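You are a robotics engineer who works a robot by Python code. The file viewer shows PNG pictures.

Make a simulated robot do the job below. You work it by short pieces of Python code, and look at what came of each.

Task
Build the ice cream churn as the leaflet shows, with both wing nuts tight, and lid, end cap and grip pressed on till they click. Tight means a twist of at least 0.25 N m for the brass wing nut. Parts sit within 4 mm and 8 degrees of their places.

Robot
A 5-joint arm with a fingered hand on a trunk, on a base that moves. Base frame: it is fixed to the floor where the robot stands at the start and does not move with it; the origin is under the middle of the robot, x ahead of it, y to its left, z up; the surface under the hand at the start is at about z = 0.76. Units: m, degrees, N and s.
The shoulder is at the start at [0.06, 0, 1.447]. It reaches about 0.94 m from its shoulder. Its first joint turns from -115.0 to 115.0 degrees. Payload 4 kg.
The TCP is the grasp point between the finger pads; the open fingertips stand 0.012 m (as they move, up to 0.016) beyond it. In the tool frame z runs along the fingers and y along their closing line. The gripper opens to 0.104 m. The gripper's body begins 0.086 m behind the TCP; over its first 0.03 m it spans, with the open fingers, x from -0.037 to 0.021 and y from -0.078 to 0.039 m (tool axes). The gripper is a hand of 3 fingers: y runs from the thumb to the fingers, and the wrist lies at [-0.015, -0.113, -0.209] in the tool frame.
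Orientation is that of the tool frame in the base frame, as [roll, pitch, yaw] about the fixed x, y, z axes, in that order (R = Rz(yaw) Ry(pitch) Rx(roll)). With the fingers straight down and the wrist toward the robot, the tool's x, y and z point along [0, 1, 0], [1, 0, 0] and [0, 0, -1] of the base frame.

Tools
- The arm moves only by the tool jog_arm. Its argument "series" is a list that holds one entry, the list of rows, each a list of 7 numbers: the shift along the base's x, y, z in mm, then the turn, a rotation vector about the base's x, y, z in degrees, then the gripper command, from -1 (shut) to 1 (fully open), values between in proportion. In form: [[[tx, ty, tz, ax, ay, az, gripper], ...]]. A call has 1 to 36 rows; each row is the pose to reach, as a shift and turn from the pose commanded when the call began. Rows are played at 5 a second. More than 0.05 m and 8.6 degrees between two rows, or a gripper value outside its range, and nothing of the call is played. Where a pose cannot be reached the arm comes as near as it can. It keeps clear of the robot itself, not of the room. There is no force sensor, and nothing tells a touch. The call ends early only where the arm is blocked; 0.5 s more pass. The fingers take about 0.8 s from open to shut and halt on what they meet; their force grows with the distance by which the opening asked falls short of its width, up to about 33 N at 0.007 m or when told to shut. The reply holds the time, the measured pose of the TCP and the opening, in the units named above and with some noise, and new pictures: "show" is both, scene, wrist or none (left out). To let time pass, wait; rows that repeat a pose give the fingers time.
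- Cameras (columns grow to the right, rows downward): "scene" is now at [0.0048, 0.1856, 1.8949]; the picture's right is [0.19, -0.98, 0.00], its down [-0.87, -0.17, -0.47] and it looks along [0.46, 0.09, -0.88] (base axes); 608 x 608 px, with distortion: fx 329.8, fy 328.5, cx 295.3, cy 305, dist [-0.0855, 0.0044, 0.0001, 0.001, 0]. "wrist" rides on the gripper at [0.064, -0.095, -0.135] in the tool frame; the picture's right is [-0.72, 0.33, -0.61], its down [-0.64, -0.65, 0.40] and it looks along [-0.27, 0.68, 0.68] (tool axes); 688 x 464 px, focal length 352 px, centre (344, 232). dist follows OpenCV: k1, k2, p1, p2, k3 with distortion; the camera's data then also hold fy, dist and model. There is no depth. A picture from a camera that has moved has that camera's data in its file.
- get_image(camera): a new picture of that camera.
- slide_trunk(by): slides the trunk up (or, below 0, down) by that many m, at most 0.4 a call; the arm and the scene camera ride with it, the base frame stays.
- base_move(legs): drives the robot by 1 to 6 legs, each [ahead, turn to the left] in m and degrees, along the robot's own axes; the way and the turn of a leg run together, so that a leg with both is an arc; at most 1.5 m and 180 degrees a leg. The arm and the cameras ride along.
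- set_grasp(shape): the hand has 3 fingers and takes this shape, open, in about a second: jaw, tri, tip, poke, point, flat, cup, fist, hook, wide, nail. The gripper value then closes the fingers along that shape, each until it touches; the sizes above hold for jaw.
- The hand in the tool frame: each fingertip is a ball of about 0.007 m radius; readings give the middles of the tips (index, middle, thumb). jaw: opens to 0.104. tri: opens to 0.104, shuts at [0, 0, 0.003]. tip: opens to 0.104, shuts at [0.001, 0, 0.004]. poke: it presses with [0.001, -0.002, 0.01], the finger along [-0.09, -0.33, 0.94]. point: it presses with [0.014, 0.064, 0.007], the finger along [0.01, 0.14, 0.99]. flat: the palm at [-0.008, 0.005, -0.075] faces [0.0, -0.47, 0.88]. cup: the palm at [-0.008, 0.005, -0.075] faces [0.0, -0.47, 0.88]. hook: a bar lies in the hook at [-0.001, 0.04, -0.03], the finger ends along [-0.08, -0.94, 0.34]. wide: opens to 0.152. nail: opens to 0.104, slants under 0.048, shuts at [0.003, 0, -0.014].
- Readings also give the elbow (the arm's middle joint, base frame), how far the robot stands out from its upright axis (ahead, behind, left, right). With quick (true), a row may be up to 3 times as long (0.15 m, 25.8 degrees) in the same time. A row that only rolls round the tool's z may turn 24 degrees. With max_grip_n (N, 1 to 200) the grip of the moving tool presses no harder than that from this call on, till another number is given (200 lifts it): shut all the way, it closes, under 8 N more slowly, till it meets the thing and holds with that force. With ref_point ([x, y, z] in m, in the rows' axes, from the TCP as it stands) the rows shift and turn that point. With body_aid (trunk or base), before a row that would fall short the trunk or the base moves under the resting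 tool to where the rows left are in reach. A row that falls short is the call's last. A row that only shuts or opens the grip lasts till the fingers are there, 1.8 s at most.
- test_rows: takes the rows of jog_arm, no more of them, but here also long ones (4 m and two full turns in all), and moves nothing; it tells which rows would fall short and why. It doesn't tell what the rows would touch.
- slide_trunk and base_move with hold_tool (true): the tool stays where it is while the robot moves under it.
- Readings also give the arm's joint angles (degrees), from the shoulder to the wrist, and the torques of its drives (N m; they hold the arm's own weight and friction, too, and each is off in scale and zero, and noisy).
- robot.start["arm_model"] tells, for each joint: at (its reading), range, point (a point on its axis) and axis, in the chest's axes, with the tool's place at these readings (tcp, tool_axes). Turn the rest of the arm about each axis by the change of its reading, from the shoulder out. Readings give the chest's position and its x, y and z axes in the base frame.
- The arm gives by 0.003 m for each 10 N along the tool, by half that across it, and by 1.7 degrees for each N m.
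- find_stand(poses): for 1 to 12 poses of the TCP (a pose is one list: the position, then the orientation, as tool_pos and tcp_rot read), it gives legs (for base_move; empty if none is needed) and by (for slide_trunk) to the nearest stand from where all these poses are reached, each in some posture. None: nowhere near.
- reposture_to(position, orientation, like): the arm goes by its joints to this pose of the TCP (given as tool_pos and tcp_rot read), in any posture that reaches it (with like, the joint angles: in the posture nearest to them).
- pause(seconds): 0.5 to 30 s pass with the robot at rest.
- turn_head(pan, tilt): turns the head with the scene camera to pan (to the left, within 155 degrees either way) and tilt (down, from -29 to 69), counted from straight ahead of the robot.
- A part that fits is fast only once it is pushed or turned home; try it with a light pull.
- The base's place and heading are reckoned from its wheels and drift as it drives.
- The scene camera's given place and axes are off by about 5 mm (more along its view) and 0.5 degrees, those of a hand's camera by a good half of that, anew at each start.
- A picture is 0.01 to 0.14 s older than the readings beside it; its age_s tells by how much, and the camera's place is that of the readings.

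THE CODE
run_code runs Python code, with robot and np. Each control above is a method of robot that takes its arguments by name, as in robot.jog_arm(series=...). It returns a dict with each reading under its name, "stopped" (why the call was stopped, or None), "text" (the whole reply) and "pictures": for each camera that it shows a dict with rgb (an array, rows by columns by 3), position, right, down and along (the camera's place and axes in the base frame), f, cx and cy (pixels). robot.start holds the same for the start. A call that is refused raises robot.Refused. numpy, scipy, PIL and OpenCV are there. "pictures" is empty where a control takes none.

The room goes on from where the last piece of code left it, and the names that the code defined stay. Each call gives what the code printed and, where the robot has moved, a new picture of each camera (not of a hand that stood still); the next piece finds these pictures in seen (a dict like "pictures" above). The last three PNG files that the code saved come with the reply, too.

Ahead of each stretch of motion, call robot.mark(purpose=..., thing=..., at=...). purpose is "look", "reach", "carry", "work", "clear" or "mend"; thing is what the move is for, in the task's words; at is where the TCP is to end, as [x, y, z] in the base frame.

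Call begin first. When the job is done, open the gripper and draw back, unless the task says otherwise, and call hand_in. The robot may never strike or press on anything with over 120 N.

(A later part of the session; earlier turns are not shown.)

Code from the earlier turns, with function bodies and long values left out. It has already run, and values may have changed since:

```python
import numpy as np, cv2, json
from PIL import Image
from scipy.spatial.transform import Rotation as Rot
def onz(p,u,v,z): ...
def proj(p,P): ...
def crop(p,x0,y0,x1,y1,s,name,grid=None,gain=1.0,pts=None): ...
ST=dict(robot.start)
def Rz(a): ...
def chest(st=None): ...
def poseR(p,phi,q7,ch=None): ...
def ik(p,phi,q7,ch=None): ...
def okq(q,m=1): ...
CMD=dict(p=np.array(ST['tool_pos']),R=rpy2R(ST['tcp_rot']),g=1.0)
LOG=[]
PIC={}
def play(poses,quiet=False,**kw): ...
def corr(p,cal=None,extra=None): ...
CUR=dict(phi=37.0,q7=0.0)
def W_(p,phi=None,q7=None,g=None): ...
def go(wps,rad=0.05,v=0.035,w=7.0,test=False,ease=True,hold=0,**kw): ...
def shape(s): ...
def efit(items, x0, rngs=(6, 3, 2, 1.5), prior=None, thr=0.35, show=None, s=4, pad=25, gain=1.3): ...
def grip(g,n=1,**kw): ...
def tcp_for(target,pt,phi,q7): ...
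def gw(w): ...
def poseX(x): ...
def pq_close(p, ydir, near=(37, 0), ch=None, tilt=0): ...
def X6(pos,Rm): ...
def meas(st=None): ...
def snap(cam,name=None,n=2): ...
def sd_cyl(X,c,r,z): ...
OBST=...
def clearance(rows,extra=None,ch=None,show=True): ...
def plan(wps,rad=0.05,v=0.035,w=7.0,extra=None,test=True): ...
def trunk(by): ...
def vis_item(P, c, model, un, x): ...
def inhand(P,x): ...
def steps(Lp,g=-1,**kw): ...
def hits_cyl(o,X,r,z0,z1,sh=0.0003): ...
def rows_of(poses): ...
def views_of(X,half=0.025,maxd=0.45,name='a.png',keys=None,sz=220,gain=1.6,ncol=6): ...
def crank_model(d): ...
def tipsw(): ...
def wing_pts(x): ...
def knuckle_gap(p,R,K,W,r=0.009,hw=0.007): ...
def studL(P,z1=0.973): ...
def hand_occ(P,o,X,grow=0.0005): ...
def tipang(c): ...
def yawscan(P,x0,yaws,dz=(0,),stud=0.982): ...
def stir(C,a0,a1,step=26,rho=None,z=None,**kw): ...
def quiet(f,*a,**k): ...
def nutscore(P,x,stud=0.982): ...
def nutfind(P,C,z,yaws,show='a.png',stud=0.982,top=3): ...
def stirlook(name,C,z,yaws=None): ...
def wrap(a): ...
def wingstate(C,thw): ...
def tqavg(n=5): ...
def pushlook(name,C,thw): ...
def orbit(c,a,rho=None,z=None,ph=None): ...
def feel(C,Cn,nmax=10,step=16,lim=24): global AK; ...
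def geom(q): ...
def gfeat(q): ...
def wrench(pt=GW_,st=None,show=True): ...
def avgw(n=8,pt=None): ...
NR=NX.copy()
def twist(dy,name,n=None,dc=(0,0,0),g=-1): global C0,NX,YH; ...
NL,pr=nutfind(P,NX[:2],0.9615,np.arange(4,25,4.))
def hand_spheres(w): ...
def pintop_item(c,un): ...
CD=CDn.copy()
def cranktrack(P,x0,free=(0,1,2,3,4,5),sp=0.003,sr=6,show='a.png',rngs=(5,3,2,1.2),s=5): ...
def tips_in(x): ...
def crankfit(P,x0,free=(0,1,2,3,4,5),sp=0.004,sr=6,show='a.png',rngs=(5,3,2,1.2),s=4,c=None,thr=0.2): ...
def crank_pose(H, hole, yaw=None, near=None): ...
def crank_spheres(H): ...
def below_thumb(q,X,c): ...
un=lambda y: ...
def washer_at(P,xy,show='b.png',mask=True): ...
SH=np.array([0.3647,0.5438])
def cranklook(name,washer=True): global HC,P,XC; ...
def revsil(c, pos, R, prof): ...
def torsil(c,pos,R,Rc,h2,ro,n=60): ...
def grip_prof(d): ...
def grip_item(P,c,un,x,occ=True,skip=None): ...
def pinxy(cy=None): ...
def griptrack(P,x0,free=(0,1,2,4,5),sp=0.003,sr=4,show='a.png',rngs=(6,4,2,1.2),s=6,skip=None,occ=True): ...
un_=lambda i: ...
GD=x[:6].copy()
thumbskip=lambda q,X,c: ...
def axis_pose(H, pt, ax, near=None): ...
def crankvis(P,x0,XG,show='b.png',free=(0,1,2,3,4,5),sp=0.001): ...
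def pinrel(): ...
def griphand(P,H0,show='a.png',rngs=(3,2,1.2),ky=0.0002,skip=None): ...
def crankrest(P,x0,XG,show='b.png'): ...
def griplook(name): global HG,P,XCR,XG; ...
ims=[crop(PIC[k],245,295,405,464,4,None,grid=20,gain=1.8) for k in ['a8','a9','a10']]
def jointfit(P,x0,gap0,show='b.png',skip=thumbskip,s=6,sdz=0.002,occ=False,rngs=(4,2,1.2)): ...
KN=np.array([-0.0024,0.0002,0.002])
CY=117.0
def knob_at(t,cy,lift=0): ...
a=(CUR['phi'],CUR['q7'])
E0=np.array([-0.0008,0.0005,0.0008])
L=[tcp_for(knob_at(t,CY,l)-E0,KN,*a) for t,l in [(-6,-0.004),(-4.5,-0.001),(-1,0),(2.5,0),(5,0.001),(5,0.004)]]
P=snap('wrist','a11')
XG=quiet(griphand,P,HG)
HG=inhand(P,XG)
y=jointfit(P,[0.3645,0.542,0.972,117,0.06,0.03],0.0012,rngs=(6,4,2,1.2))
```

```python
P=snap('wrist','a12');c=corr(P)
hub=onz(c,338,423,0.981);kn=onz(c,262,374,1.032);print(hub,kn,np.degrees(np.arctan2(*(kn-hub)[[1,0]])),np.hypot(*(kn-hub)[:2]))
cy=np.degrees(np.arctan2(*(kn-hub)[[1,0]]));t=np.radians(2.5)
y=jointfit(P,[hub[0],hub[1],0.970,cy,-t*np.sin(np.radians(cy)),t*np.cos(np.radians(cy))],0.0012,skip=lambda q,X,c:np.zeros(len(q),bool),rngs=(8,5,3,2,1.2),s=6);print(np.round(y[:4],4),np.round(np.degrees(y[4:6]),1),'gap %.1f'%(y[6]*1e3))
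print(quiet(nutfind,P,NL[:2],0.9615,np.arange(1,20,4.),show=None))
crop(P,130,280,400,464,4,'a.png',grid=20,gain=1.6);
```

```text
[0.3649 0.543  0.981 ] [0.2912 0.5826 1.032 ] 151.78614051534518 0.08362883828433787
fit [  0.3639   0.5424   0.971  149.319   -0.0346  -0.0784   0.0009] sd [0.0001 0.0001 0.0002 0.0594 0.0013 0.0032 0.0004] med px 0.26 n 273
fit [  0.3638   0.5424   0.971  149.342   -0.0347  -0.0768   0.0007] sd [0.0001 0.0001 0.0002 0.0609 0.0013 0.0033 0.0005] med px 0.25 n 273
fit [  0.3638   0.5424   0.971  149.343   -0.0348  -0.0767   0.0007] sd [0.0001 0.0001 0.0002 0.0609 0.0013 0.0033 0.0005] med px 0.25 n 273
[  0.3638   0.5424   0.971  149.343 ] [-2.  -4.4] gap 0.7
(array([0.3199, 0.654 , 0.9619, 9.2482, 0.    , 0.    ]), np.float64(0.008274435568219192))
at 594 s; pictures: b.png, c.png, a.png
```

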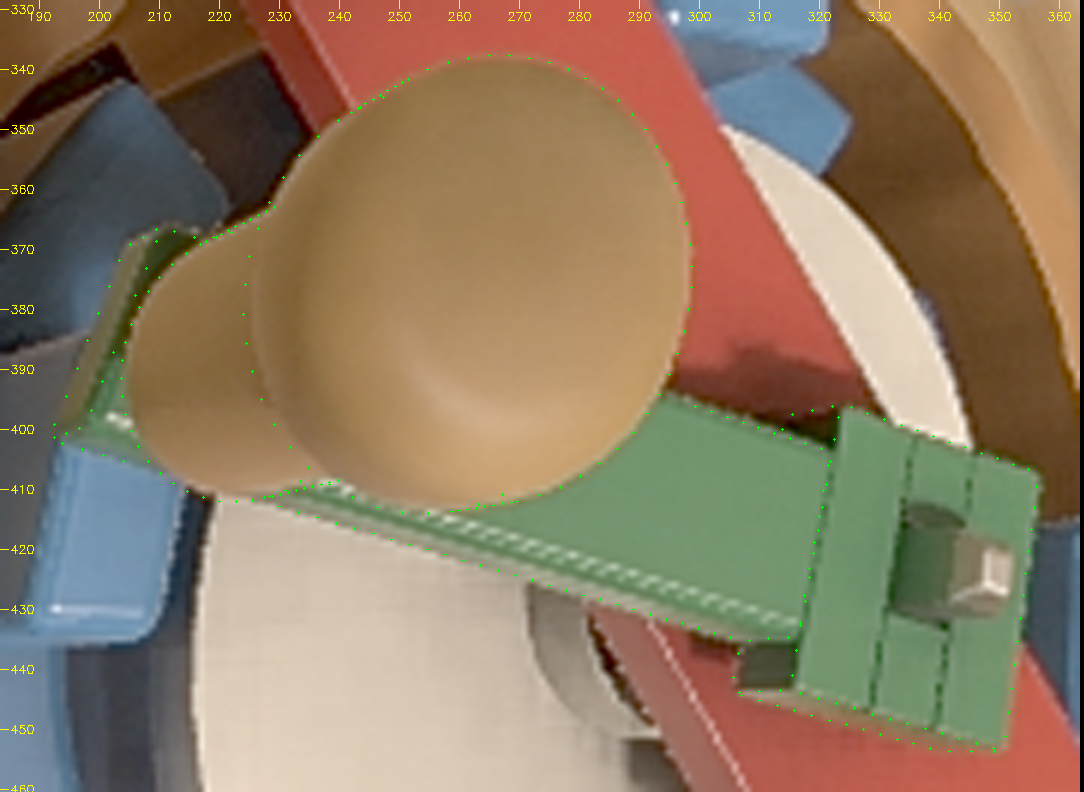

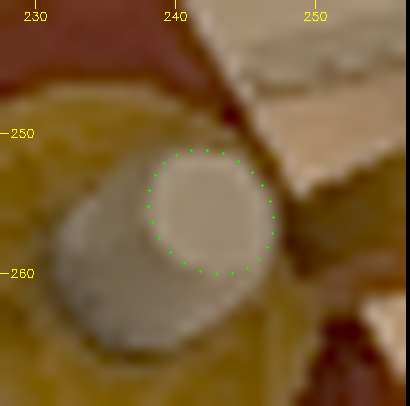

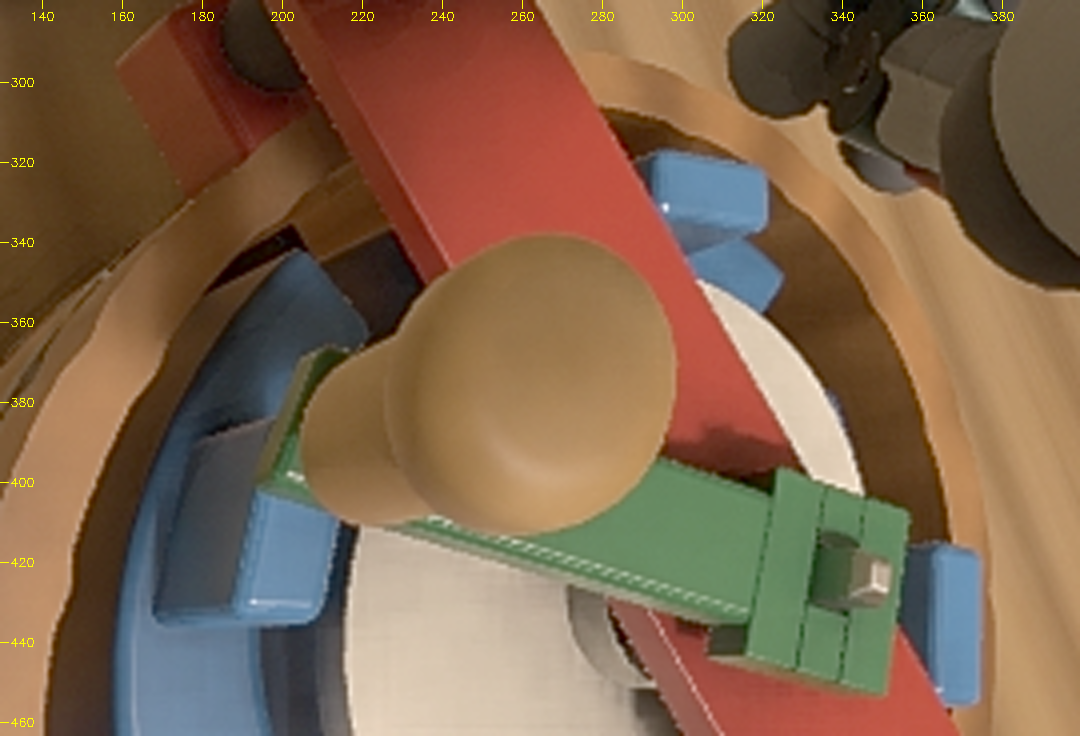

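```python
for r in LOG:
    if 'joint torques' in r and 288<r['clock']<304:
        w=wrench(np.zeros(3),st=r,show=False);print(round(r['clock'],1),r.get('shape'),np.round(r['tool_pos'],4),np.round(w[:3],1),r['width'],r['fingertips'][2])
for k in PIC:
    st=PIC[k].get('st',{})
    if 288<st.get('clock',0)<304: print(k,st['clock'],np.round(PIC[k].get('tp',[0,0,0]),4))
views_of([0.356,0.541,0.93],half=0.07,keys=[k for k in PIC if 290<PIC[k].get('st',{}).get('clock',0)<302 and k[0]!='S'],name='a.png',sz=330,ncol=4)
```

```text
289.5 jaw [0.3563 0.5443 0.9881] [-0.2  0.2  0.2] 0.0256 [-0.0003, -0.0167, 0.0027]
291.3 jaw [0.3531 0.5395 0.9513] [ 0.1 -0.3  0.4] 0.0264 [0.0011, -0.016, 0.0025]
292.4 jaw [0.3529 0.5409 0.9459] [0.6 0.5 0.1] 0.0265 [0.0006, -0.017, 0.0018]
293.5 jaw [0.3519 0.5408 0.9418] [-0.5 -0.6 -2.5] 0.0275 [0.0006, -0.017, 0.0018]
294.4 jaw [0.3524 0.5413 0.9399] [  1.1   3.3 -14.3] 0.0256 [-0.0002, -0.017, 0.0031]
295.2 jaw [0.3531 0.5423 0.9414] [  1.7   6.  -24.2] 0.0257 [-0.0015, -0.0167, 0.0026]
296.6 jaw [0.3524 0.5407 0.9449] [-0.1 -1.4  6.3] 0.0251 [0.0002, -0.0161, 0.0024]
298.5 jaw [0.3518 0.54   0.9477] [-0.1  0.1 -0.4] 0.0502 [0.0002, -0.0328, 0.003]
301.7 jaw [0.3517 0.54   1.1611] [-0.5 -0.7  0.2] 0.0503 [0.0002, -0.0328, 0.003]
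302.6 tip [0.3516 0.5399 1.1616] [-0.4 -0.3  0. ] 0.0985 [-0.0004, -0.059, 0.0022]
N6 289.5 [0.355  0.5438 0.9881]
N7 291.3 [0.3524 0.5395 0.9512]
N8 292.4 [0.353  0.5415 0.9454]
N9 293.5 [0.3521 0.5406 0.9417]
N10 294.4 [0.3516 0.5414 0.9408]
N11 295.2 [0.352  0.542  0.9403]
N12 296.6 [0.352  0.5411 0.9448]
N13 301.7 [0.3517 0.5409 1.1613]
S7 301.7 [0 0 0]
['N7', 'N8', 'N9', 'N10', 'N11', 'N12', 'N13']
at 594 s; pictures: a.png
```

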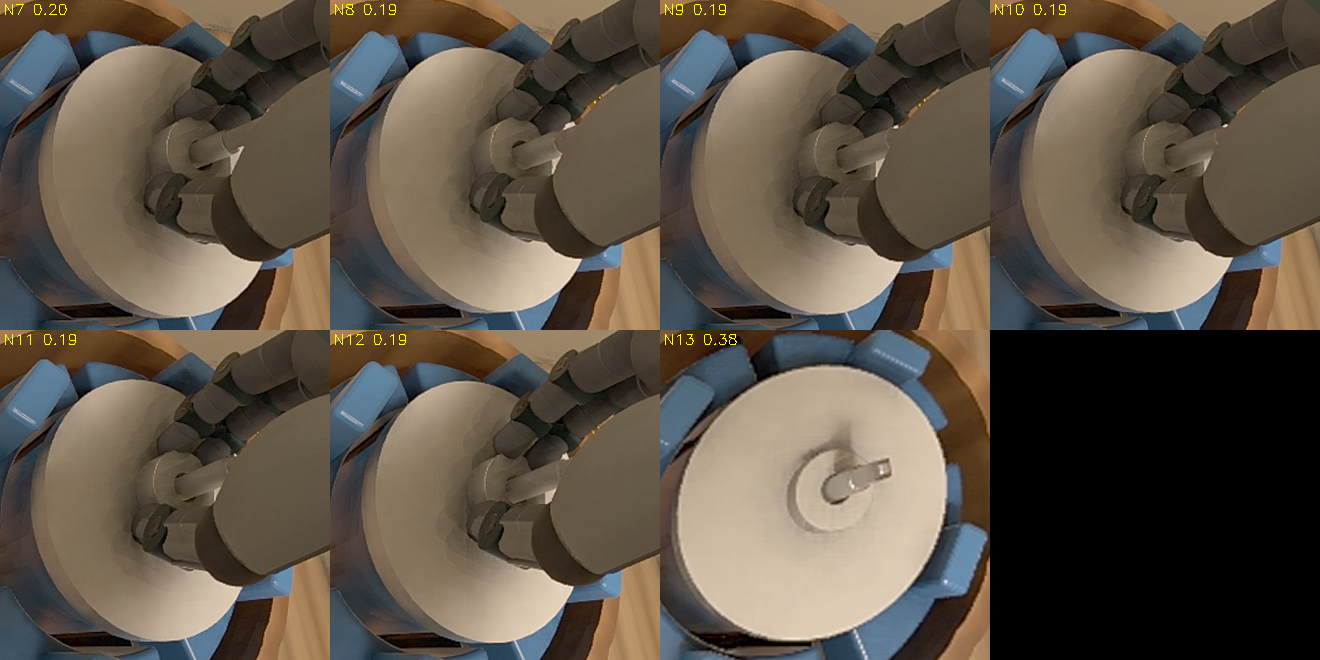

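```python
XCR=y[:6].copy();HUB=np.array([0.3642,0.5428])
def crankR(cy,t): return Rz(cy)@Rot.from_euler('y',-t,degrees=True).as_matrix()
def knob(cy,t,lift=0):
    R=crankR(cy,t);mid=np.r_[HUB+[0,0],0.9755+0.012*abs(np.sin(np.radians(t)))+lift];return mid+R@[0.074,0,0.006+0.0475]
pos,R=poseX(XCR);print('knob seen',pos+R@[0.074,0,0.012+0.0475],'model',knob(149.3,-4.8))
GT=np.array([0.0002,-0.0008,0.0034])
def knob_pose(cy,t,c,lift=0,near=None,off=np.zeros(3)):
    K=knob(cy,t,lift)+off;yv=crankR(cy,t)@Rz(c-cy)@[1,0,0];a=np.array(near if near is not None else (CUR['phi'],CUR['q7']),float)
    for k in range(3): a=pq_close(tcp_for(K,GT,*a),c,near=a,tilt=-1.9-np.degrees(np.arcsin(yv[2])))
    return tcp_for(K,GT,*a),a
OBST.pop('pin',None);OBST.pop('crank',None)
rows=[];a=(40,35)
for cy in np.linspace(149.3,213,9):
    p,a=knob_pose(cy,-4.8,cy-135,near=a);rows.append((p,poseR(p,*a)[0],gw(0.026)));print(round(cy),np.round(p,3),np.round(a,1),np.round(ik(p,*a),0))
clearance(rows)
print(robot.test_rows(series=[rows_of(rows)])['text'][:500])
```

```text
knob seen [0.2959 0.5821 1.0241] model [0.2969 0.5827 1.0236]
149 [0.298 0.581 1.027] [49.1 36.4] [-29.  60. 141. -70.  36.]
157 [0.293 0.572 1.027] [45.6 25.9] [-29.  56. 142. -64.  26.]
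165 [0.289 0.562 1.027] [43.5 15.8] [-29.  54. 143. -61.  16.]
173 [0.287 0.552 1.027] [42.4  5.7] [-29.  53. 144. -60.   6.]
181 [0.286 0.542 1.027] [42.4 -4.4] [-29.  53. 145. -61.  -4.]
189 [0.287 0.531 1.027] [ 43.3 -14.7] [-28.  54. 146. -63. -15.]
197 [0.289 0.521 1.027] [ 45.4 -25.3] [-28.  56. 147. -68. -25.]
205 [0.292 0.511 1.027] [ 49.1 -36.4] [-28.  60. 148. -77. -36.]
213 [0.297 0.501 1.026] [ 55.2 -48.4] [-27.  66. 148. -89. -48.]
{'shaft': (59, 0, 1), 'bar': (57, 0, 0), 'nut L': (55, 0, 0)}
would fall short: row 7, 8, 9 (row 7: joint 3 at its end (1 is at the shoulder); short by 0.009 m and 8.0 degrees; the last pose is in reach with the trunk moved by 0.05 m; with body_aid the robot looks for a place from which the rows are in reach)
fingertips at the last pose, as now bent (base frame): [[0.3, 0.51, 1.023], [0.315, 0.508, 1.034], [0.305, 0.514, 1.032]]
at 594 s; pictures: scene, wrist
```

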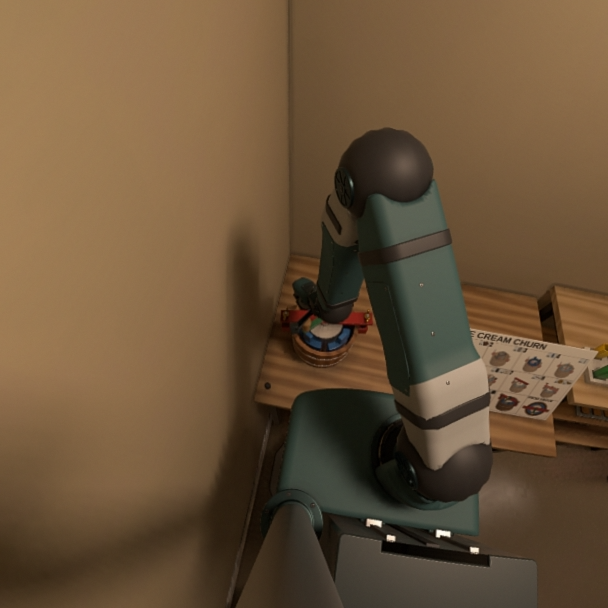

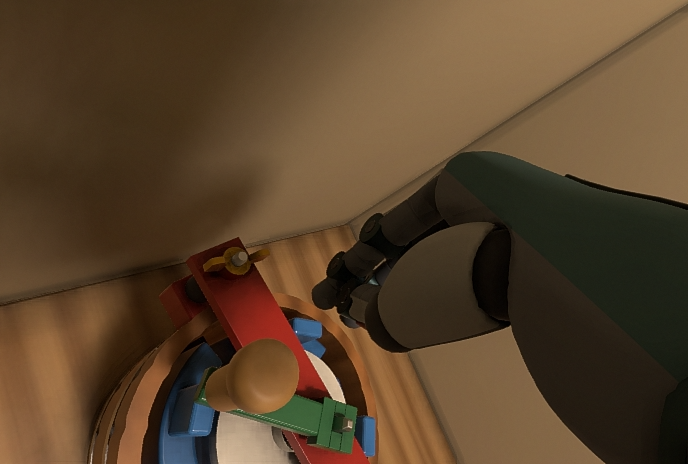

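```python
p,a=knob_pose(149.3,-4.8,14.3,near=(49,36))
robot.mark(purpose='mend',thing='grip',at=[float(v) for v in p])
trunk(0.06);print(CMD['p'],CUR,chest() if callable(chest) else chest)
p,a=knob_pose(149.3,-4.8,14.3,near=(49,36));hov=p+[0,0,0.035]
OBST['knob']=lambda X:sd_cyl(X,knob(149.3,-4.8)[:2],0.015,1.033)
wps=[W_(hov+[0.01,0.008,0.012],(a[0]+CUR['phi'])/2,(a[1]+CUR['q7'])/2),W_(hov,*a)]
plan(wps,rad=0.03);clearance([(hov,poseR(hov,*a)[0],1)])
```

```text
t 595.7 tcp [0.3306 0.6059 1.1024] err mm [-0.5 -2.2  1.2] rot [ 0.1  0.  -0. ] w 0.0 q [-30.7  47.  133.4 -39.   -2.7] phi 38.6 tq [  0.47 -15.11   0.17  -0.68  -0.03] ch [-0.02279, 0.28261, 1.4603] stop None
[0.3311 0.6081 1.1012] {'phi': np.float64(38.55978836762076), 'q7': np.float64(-2.919316850651775)} (array([-0.0228,  0.2826,  1.4603]), np.float64(13.865387322046358))
{'knob': (17, 7, 8)}
8 rows; every row is in reach
{'knob': (39, 0, 8)}
at 596 s; pictures: scene, wrist
```

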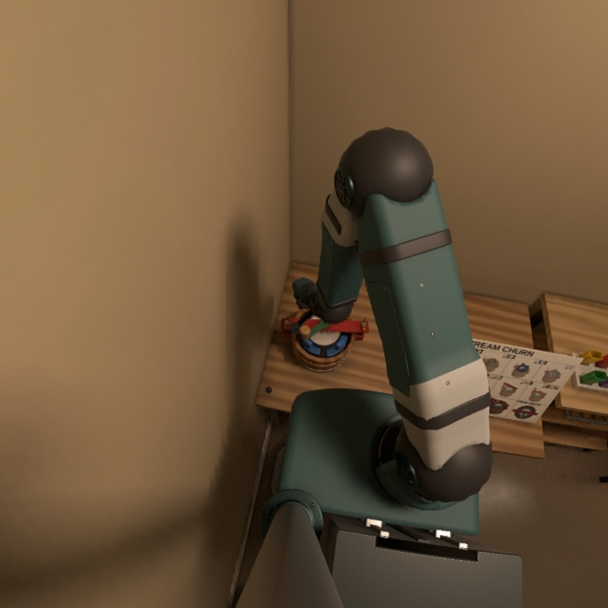

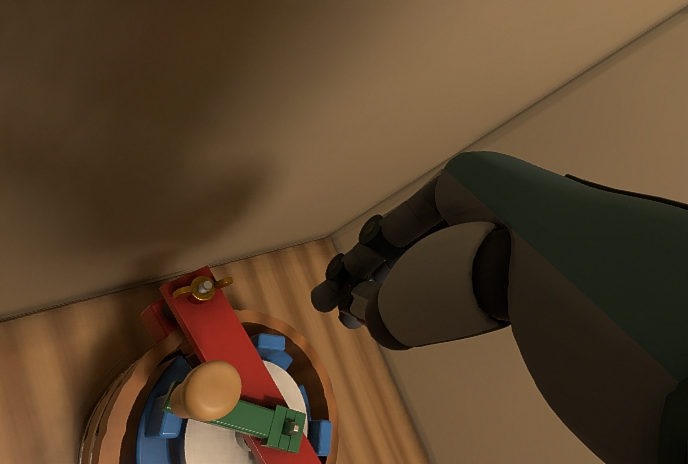

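```python
shape('tip')
hov=p+[0,0,0.018]
wps=[W_(hov+[0.008,0.006,0.03],a[0]-2,a[1]-8,gw(0.06)),W_(hov,*a,gw(0.05))]
plan(wps,rad=0.025,test=False);go(wps,rad=0.025)
noskip=lambda q,X,c:np.zeros(len(q),bool)
P=snap('wrist','a13');y=jointfit(P,XCR,0.0008,skip=noskip,occ=True,rngs=(6,4,2,1.2),sdz=0.0005);print(np.round(y[:4],4),np.round(np.degrees(y[4:6]),1),'gap %.1f'%(y[6]*1e3))
pos,R=poseX(y[:6]);K=pos+R@[0.074,0,0.012+0.0475];print(K,'model',knob(149.3,-4.8),'pinch point',meas()[0]+meas()[1]@GT)
```

```text
tip 0.096 [[0.0005, 0.0542, 0.0046], [-0.0089, -0.0049, -0.0441], [-0.0007, -0.0519, 0.0037]]
{'knob': (9, 7, 8)}
t 599.7 tcp [0.2982 0.5803 1.0482] err mm [ 0.3 -0.9  3.6] rot [ 0.  -0.1 -0. ] w 0.0493 q [-28.5  67.1 136.4 -72.5  36. ] phi 49.0 tq [  0.46 -15.07   2.09  -0.87  -0.01] ch [-0.02279, 0.28241, 1.4603] stop None
fit [  0.3644   0.5433   0.971  149.2166  -0.0421  -0.0817   0.0007] sd [0.0005 0.0005 0.0005 0.7397 0.0088 0.0132 0.0012] med px 0.12 n 91
fit [  0.3641   0.5432   0.971  148.9942  -0.0386  -0.0803   0.0005] sd [0.0004 0.0003 0.0005 0.5008 0.0067 0.0115 0.0011] med px 0.14 n 98
fit [  0.3641   0.5432   0.971  148.9471  -0.0376  -0.0822   0.0007] sd [0.0004 0.0003 0.0005 0.4492 0.0064 0.0118 0.0011] med px 0.12 n 99
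[  0.3641   0.5432   0.971  148.9471] [-2.2 -4.7] gap 0.7
[0.2961 0.5835 1.0236] model [0.2969 0.5827 1.0236] pinch point [0.2973 0.5818 1.0452]
at 600 s; pictures: scene, wrist, b.png
```

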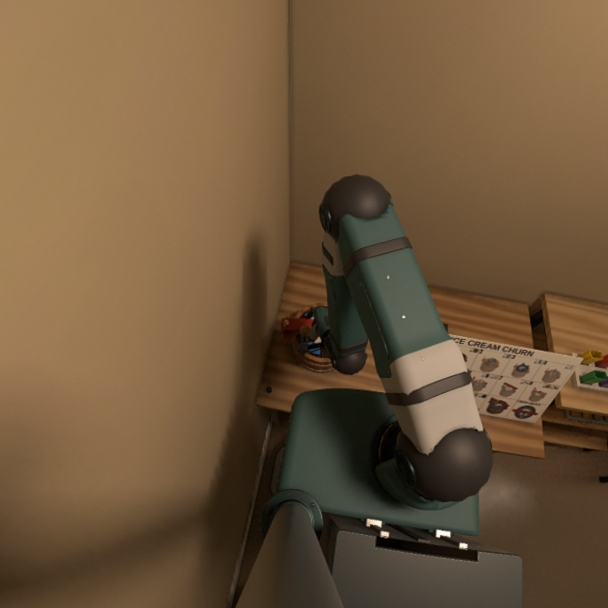

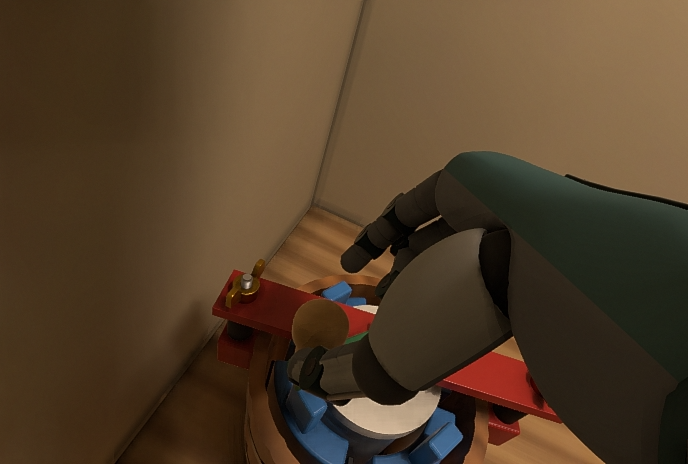

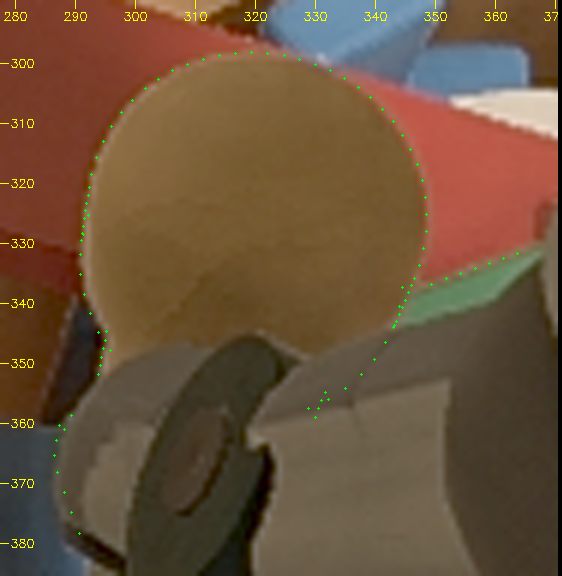

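```python
OFFK=np.array([-0.0008,0.0012,-0.0028]);CYK=149.1;CK=14.3
p,a=knob_pose(CYK,-4.8,CK,near=a,off=OFFK)
go([W_(p+[0,0,0.01],*a),W_(p,*a,gw(0.038))],rad=0.006,v=0.012);print('pinch point',meas()[0]+meas()[1]@GT,'knob',K)
d=meas()[1].T@(K-meas()[0]);print('knob in tool',np.round(d*1e3,1))
if np.hypot(d[0]-GT[0],d[2]-GT[2])<0.003:
    grip(-1,max_grip_n=7);print(ST['fingertips']);wrench(GT)
```

```text
t 600.8 tcp [0.2983 0.5815 1.0275] err mm [ 1.1 -1.1  3.6] rot [-0.2 -0.1 -0. ] w 0.0357 q [-28.6  71.  133.4 -73.4  36. ] phi 49.0 tq [  0.6  -15.32   2.68  -0.9   -0.04] ch [-0.02289, 0.28241, 1.4603] stop None
pinch point [0.2974 0.583  1.0244] knob [0.2961 0.5835 1.0236]
knob in tool [ 0.6 -2.   4.3]
t 602.1 tcp [0.2984 0.5814 1.0274] err mm [ 1.2 -1.2  3.6] rot [-0.2 -0.1 -0. ] w 0.0253 q [-28.6  71.  133.4 -73.4  36. ] phi 49.0 tq [  0.09 -15.16   2.56  -0.92  -0.01] ch [-0.02289, 0.28251, 1.4603] stop None
[[-0.0002, 0.0189, 0.0042], [-0.0087, -0.0028, -0.0531], [-0.0003, -0.0208, 0.0033]]
force on thing (chest axes) [ 0.1  0.6 -0.1] clockwise twist -0.03 +- 0.07 dtq [-0.21 -0.71 -0.16 -0.01 -0.  ]
at 602 s; pictures: scene, wrist
```

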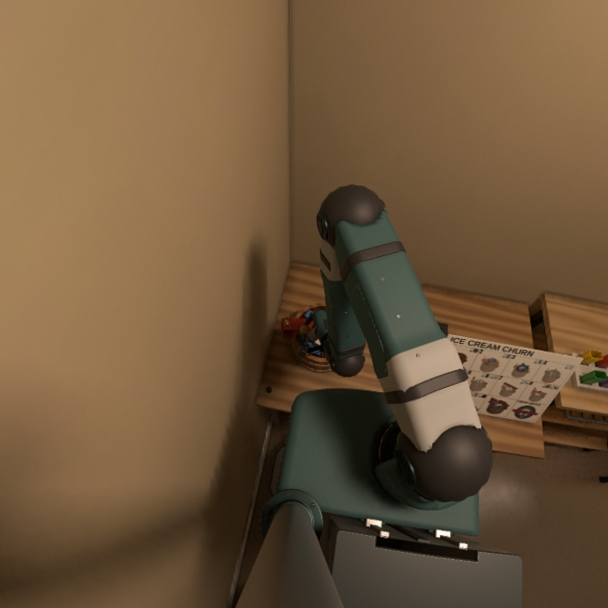

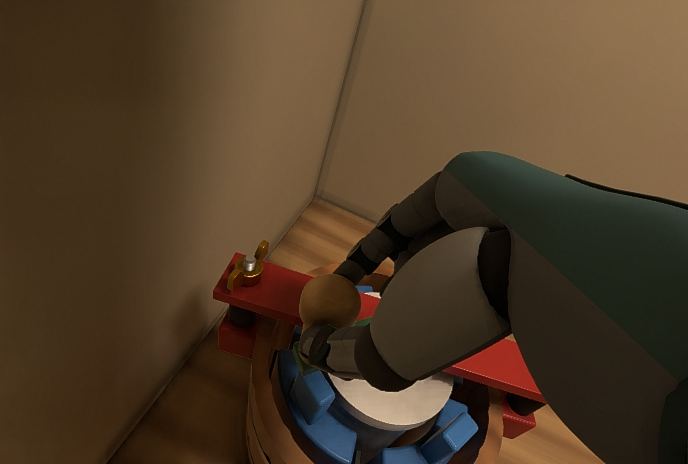

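```python
def crank_to(cy1,c1,t0,t1,l0=0,l1=0,n=None,g=-1):
    global CYK,CK
    n=n or max(2,int(np.ceil(max(abs(cy1-CYK),abs(c1-CK))/4.2)));wt=np.ones(n);wt[0]=wt[-1]=0.5 if n>2 else 1;S=np.cumsum(wt)/wt.sum();rows=[];a=(CUR['phi'],CUR['q7'])
    for s in S:
        p,a=knob_pose(CYK+(cy1-CYK)*s,t0+(t1-t0)*s,CK+(c1-CK)*s,lift=l0+(l1-l0)*s,near=a,off=OFFK);rows.append((p,poseR(p,*a)[0],g));assert okq(ik(p,*a),0.2)
    play(rows);CUR['phi'],CUR['q7']=a;CYK,CK=cy1,c1
def klook(name,t,lift=0,show='b.png'):
    global P,XCR
    P=snap('wrist',name);R=crankR(CYK,t);x0=X6(np.r_[HUB,0.9755+0.012*abs(np.sin(np.radians(t)))+lift]-R[:,2]*0.006,R)
    y=quiet(jointfit,P,x0,0.0008,skip=noskip,occ=True,rngs=(7,4,2,1.2),sdz=0.001,show=show,s=5);XCR=y[:6];pos,R=poseX(XCR);K=pos+R@[0.074,0,0.0115+y[6]+0.0475]
    print('crank',np.round(y[:4],4),'pitch %.1f roll %.1f'%(np.degrees(np.arcsin(R[2,0])),np.degrees(np.arcsin(R[2,1]))),'gap %.1f'%(y[6]*1e3),'knob in tool',np.round(P['tR'].T@(K-P['tp'])*1e3,1),'tips',ST['fingertips'][0],ST['fingertips'][2]);wrench(GT);return y
robot.mark(purpose='work',thing='crank',at=[float(v) for v in knob(202.2,-4.5)])
crank_to(181,46,-4.8,-4.2);y=klook('a14',-4.2)
```

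```text
t 604.2 tcp [0.2857 0.5408 1.0271] err mm [-0.3 -2.2  2.1] rot [-0.1 -0.2 -0. ] w 0.0268 q [-28.4  65.5 137.8 -65.3  -4.7] phi 42.0 tq [  0.52 -14.68   2.44  -0.68   0.07] ch [-0.02259, 0.28251, 1.4602] stop None
crank [   0.3634    0.5441    0.9685 -176.9393] pitch -4.5 roll 2.3 gap 0.6 knob in tool [1.8 0.1 4.6] tips [-0.0002, 0.0189, 0.0042] [-0.0003, -0.0208, 0.0033]
force on thing (chest axes) [ 0.2 -0.3 -0.7] clockwise twist 0.10 +- 0.07 dtq [ 0.22 -0.56 -0.05  0.15  0.06]
at 605 s; pictures: scene, wrist, b.png
```

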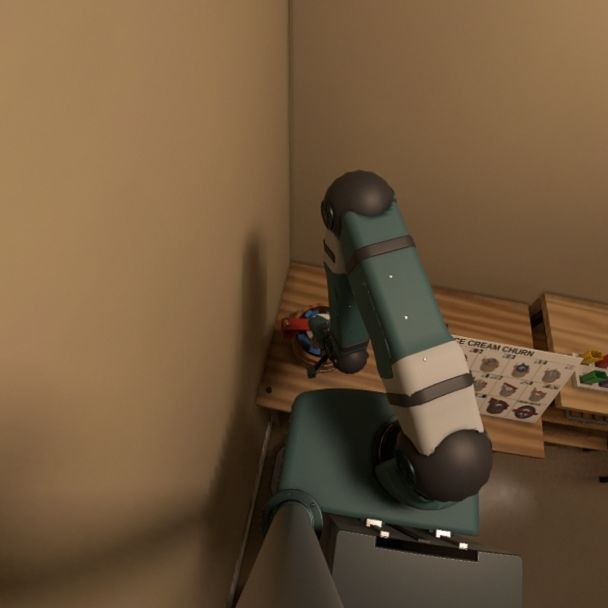

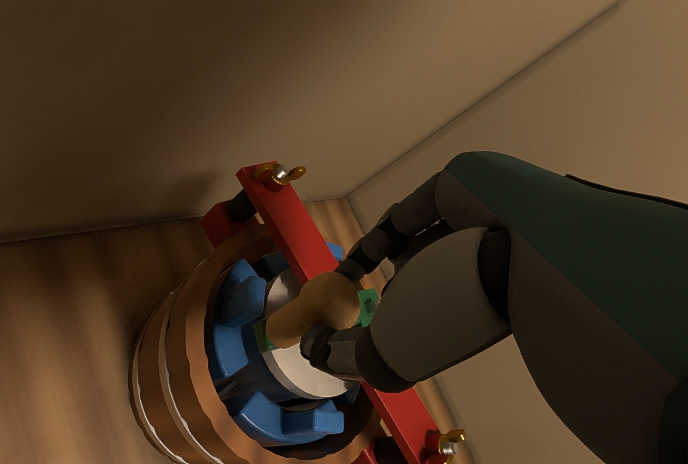

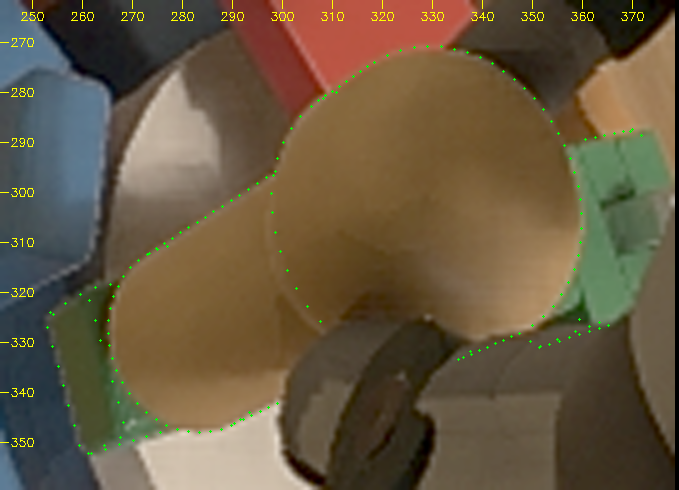

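```python
def shaftov(P,xy,yaw,box,s=14,name=None,gain=1.8):
    c=corr(P);R=Rz(yaw);C=[np.array([i,j,0]) for i,j in((1,1),(1,-1),(-1,-1),(-1,1))];L=[]
    for k in range(4):
        a,b=C[k],C[(k+1)%4]
        for h,z in((0.0035,0.990),(0.002,0.9933)): L+=[np.r_[xy,z]+R@(a+(b-a)*t)*h for t in np.linspace(0,1,5)]
        L+=[np.r_[xy,z]+R@a*0.0035 for z in np.linspace(0.982,0.99,5)]
    return crop(P,*box,s,name,gain=gain,pts=proj(c,np.array(L)))
A=crop(P,350,280,395,335,14,None,gain=1.9,grid=10);B=crop(PIC['a12'],315,395,360,450,14,None,gain=1.6,grid=10)
Image.fromarray(np.hstack([A,B,shaftov(PIC['a12'],[0.3645,0.5425],149.3,(315,395,360,450))])).save('a.png')
```

```text
at 605 s; pictures: a.png
```

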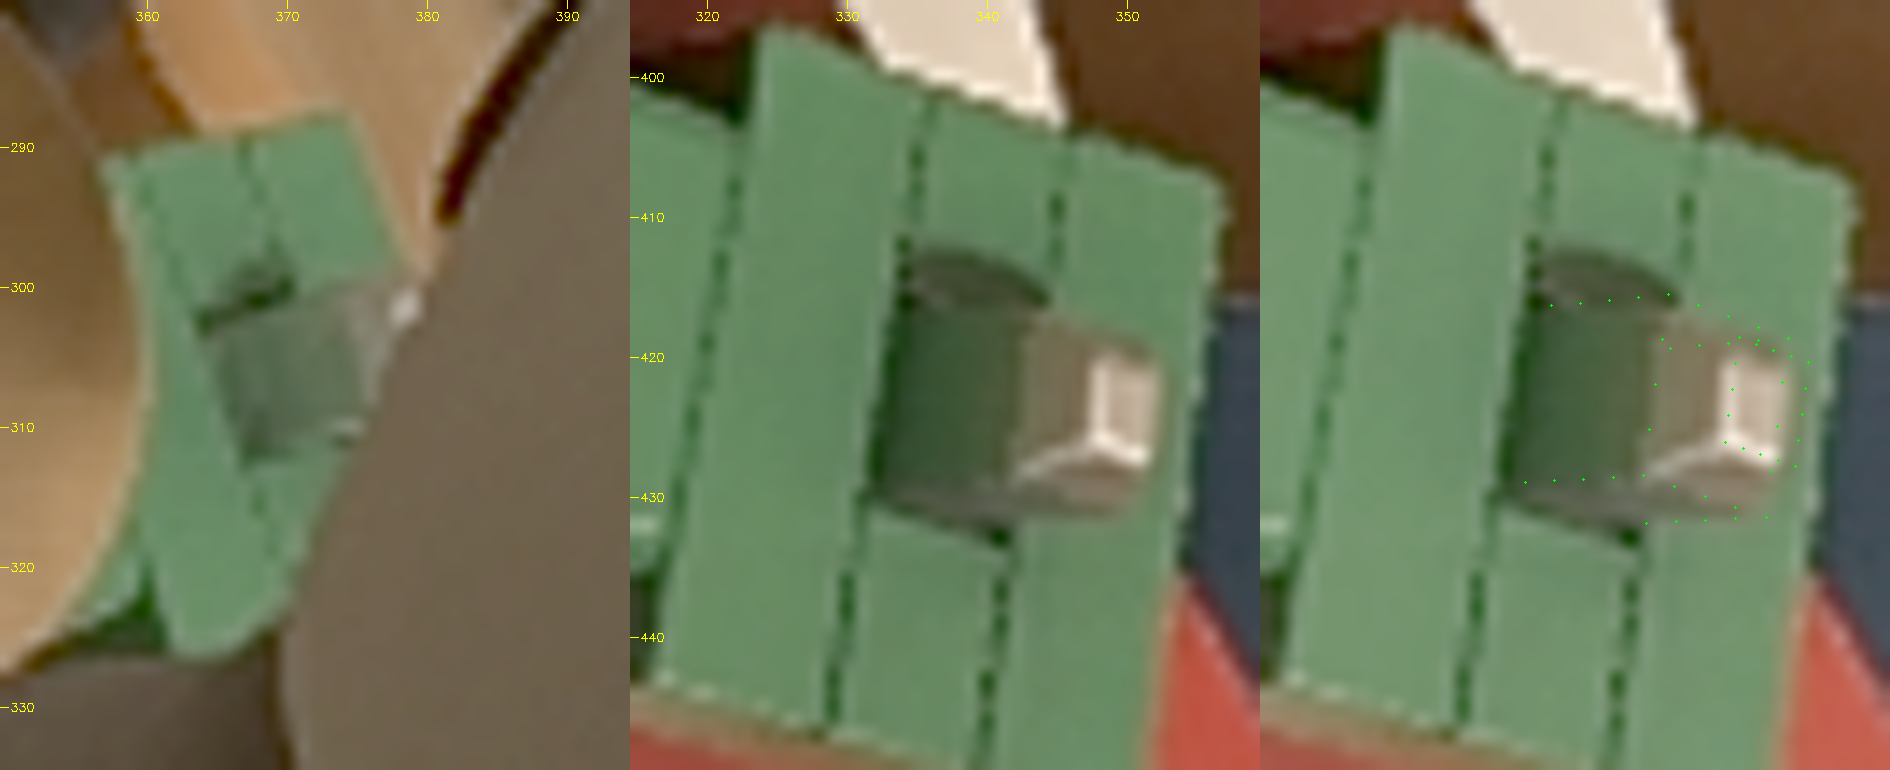

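```python
crank_to(211.5,76.5,-4.2,-4.2);y=klook('a15',-4.2,show='a.png')
tp_=np.array(ST['fingertips'])
if tp_[0,1]-tp_[2,1]>0.035:
    dcy=(y[3]%360)-CYK;print('lead',dcy)
    crank_to(202.2-np.clip(dcy,-2.5,2.5),57,-4.2,-4.2);y=klook('a16',-4.2)
```

```text
t 607.6 tcp [0.2961 0.503  1.0272] err mm [ 0.6 -1.3  2.7] rot [-0.3  0.  -0.1] w 0.025 q [-27.1  75.6 139.6 -88.4 -46.3] phi 53.2 tq [  0.16 -13.51   3.83  -0.8    0.08] ch [-0.02289, 0.28241, 1.4603] stop None
crank [   0.3622    0.5426    0.9717 -147.5587] pitch -5.6 roll 2.1 gap 0.3 knob in tool [ 3.4 -1.8  1.7] tips [-0.0002, 0.0189, 0.0042] [-0.0003, -0.0208, 0.0033]
force on thing (chest axes) [ 0.2  0.6 -1. ] clockwise twist 0.03 +- 0.08 dtq [-0.13 -0.08 -0.19  0.11  0.04]
lead 0.9412853694860246
t 613.8 tcp [0.2921 0.5146 1.0283] err mm [ 1.4 -2.   3.3] rot [-0.2 -0.2 -0.1] w 0.0249 q [-26.2  67.5 139.7 -71.6 -21.2] phi 44.4 tq [  0.84 -13.52   3.43  -0.82  -0.01] ch [-0.02289, 0.28251, 1.4603] stop None
crank [   0.3636    0.5436    0.97   -161.1447] pitch -4.3 roll -1.9 gap -0.4 knob in tool [4.3 0.1 4.3] tips [-0.0002, 0.0189, 0.0042] [-0.0003, -0.0208, 0.0033]
force on thing (chest axes) [-0.1 -1.7  0.9] clockwise twist 0.04 +- 0.07 dtq [ 0.54  0.31  0.45  0.03 -0.03]
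at 615 s; pictures: scene, wrist, a.png, b.png
```

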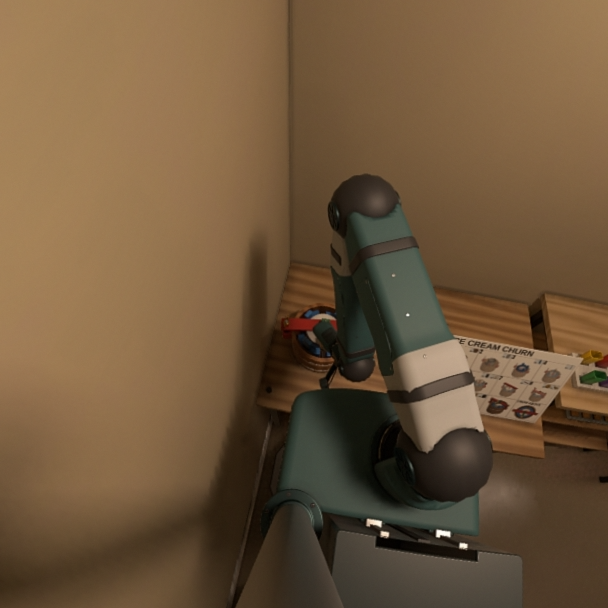

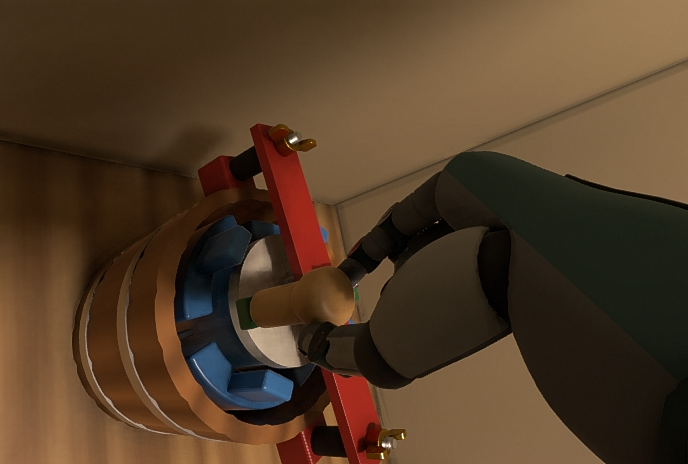

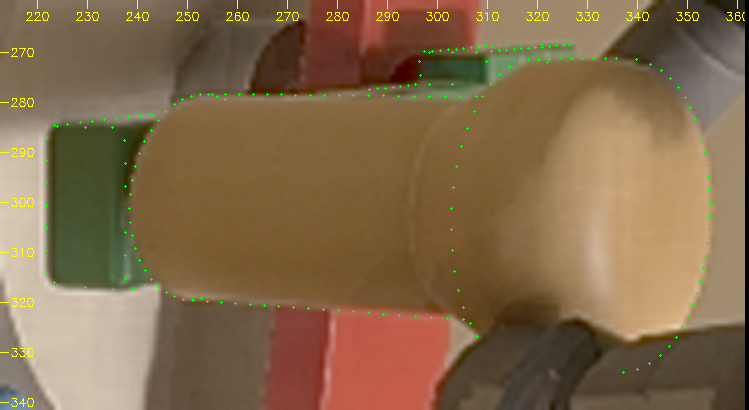

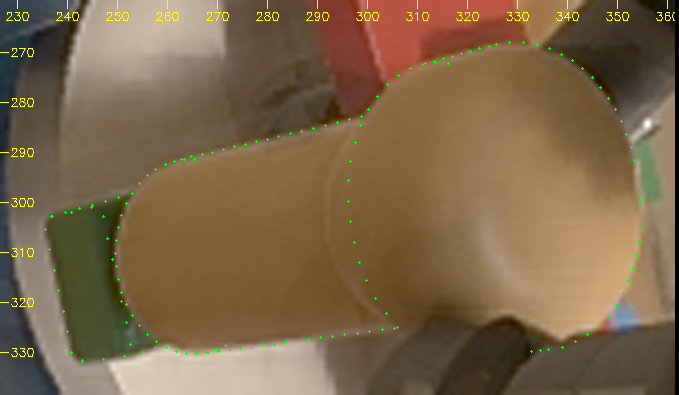

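```python
robot.mark(purpose='work',thing='grip',at=[float(v) for v in knob(201.3,4.5,0.004)])
w0=wrench(GT)
crank_to(CYK+1,CK+1,-4.2,4.5,0,0.004,n=5);y=klook('a17',4.5,0.001)
crop(P,200,230,400,380,5,'a.png',grid=10,gain=1.6);
```

```text
force on thing (chest axes) [-0.1 -1.7  0.9] clockwise twist 0.04 +- 0.07 dtq [ 0.54  0.31  0.45  0.03 -0.03]
t 616.5 tcp [0.2998 0.5156 1.043 ] err mm [ 0.8 -3.1  2.9] rot [ 0.  -0.2 -0.2] w 0.0205 q [-25.8  59.5 139.7 -56.8 -22.9] phi 37.6 tq [  0.72 -13.8    1.93  -0.61   0.  ] ch [-0.02289, 0.28251, 1.4603] stop None
crank [   0.3724    0.5453    0.9544 -157.0364] pitch 9.8 roll 2.4 gap -2.2 knob in tool [-2.1 14.5 20.9] tips [0.0011, 0.0132, 0.0029] [0.0004, -0.0147, 0.0025]
force on thing (chest axes) [ 0.6 -1.  -1.5] clockwise twist 0.03 +- 0.06 dtq [ 0.42  0.2  -0.07  0.16 -0.02]
at 617 s; pictures: scene, wrist, b.png, a.png
```

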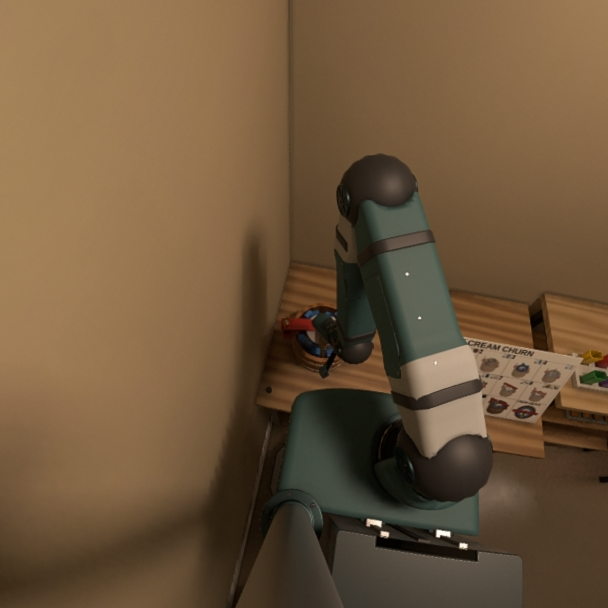

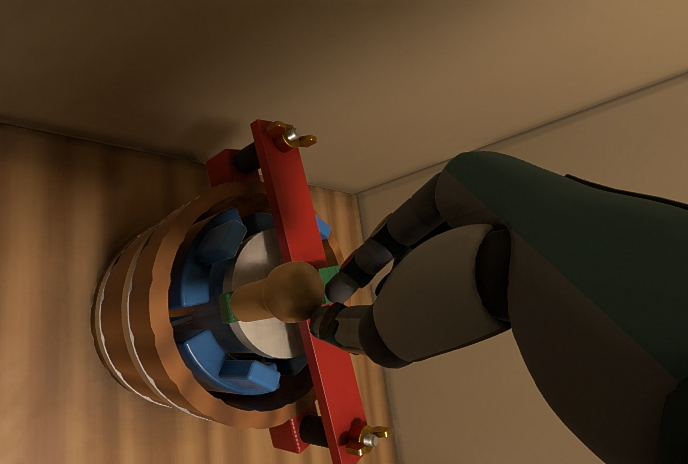

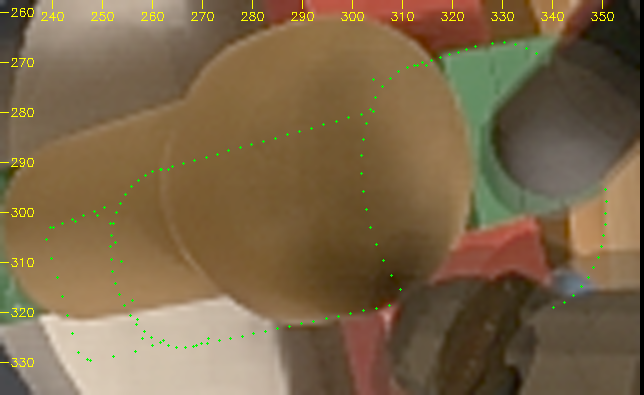

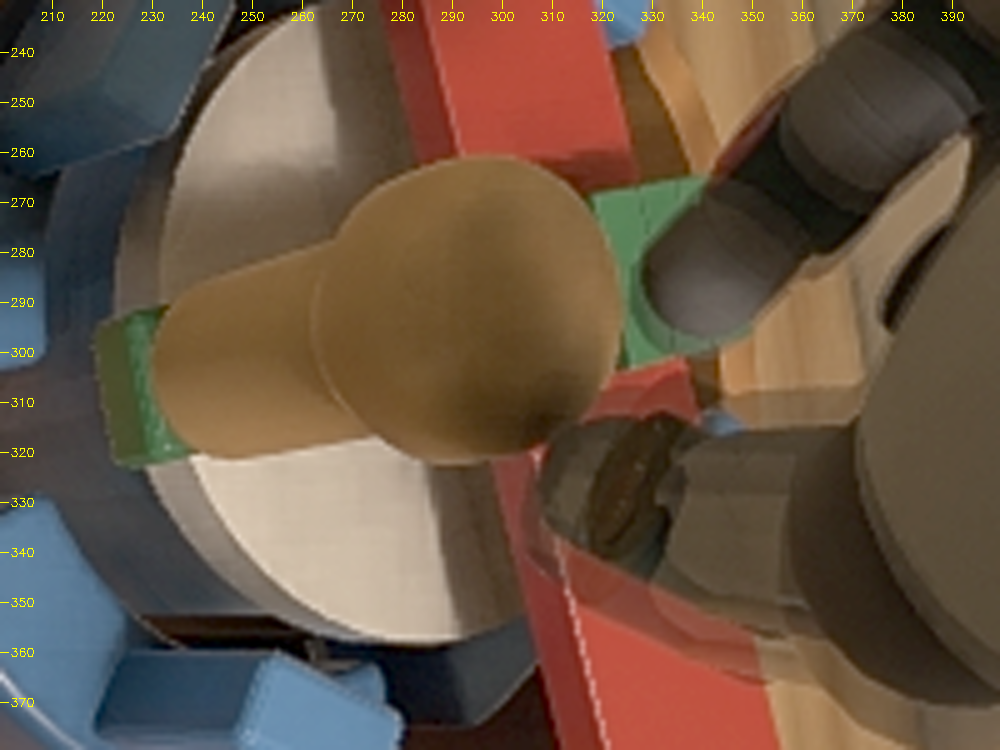

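```python
CYK=199.
y=klook('a18',-4.8);print(ST['width'])
print(quiet(nutfind,P,NL[:2],0.9615,np.arange(1,20,4.),show=None),quiet(nutfind,P,NR[:2],0.9615,np.arange(0,24,4.),show='c.png'))
# the knob's real outline from the side view
P15=PIC['a15'];crop(P15,215,255,370,345,8,'a.png',grid=10,gain=1.6);
```

```text
crank [   0.3632    0.5418    0.9727 -162.8992] pitch -5.8 roll 2.5 gap 1.7 knob in tool [18.2 -1.9 13.6] tips [0.0011, 0.0132, 0.0029] [0.0004, -0.0147, 0.0025]
force on thing (chest axes) [ 0.6 -1.  -1.5] clockwise twist 0.03 +- 0.06 dtq [ 0.42  0.2  -0.07  0.16 -0.02]
0.0205
(array([0.3196, 0.6547, 0.9619, 9.4128, 0.    , 0.    ]), np.float64(0.008580765648758855)) (array([ 0.4116,  0.4311,  0.9616, 12.3106,  0.    ,  0.    ]), np.float64(0.008475773877918116))
at 617 s; pictures: b.png, c.png, a.png
```

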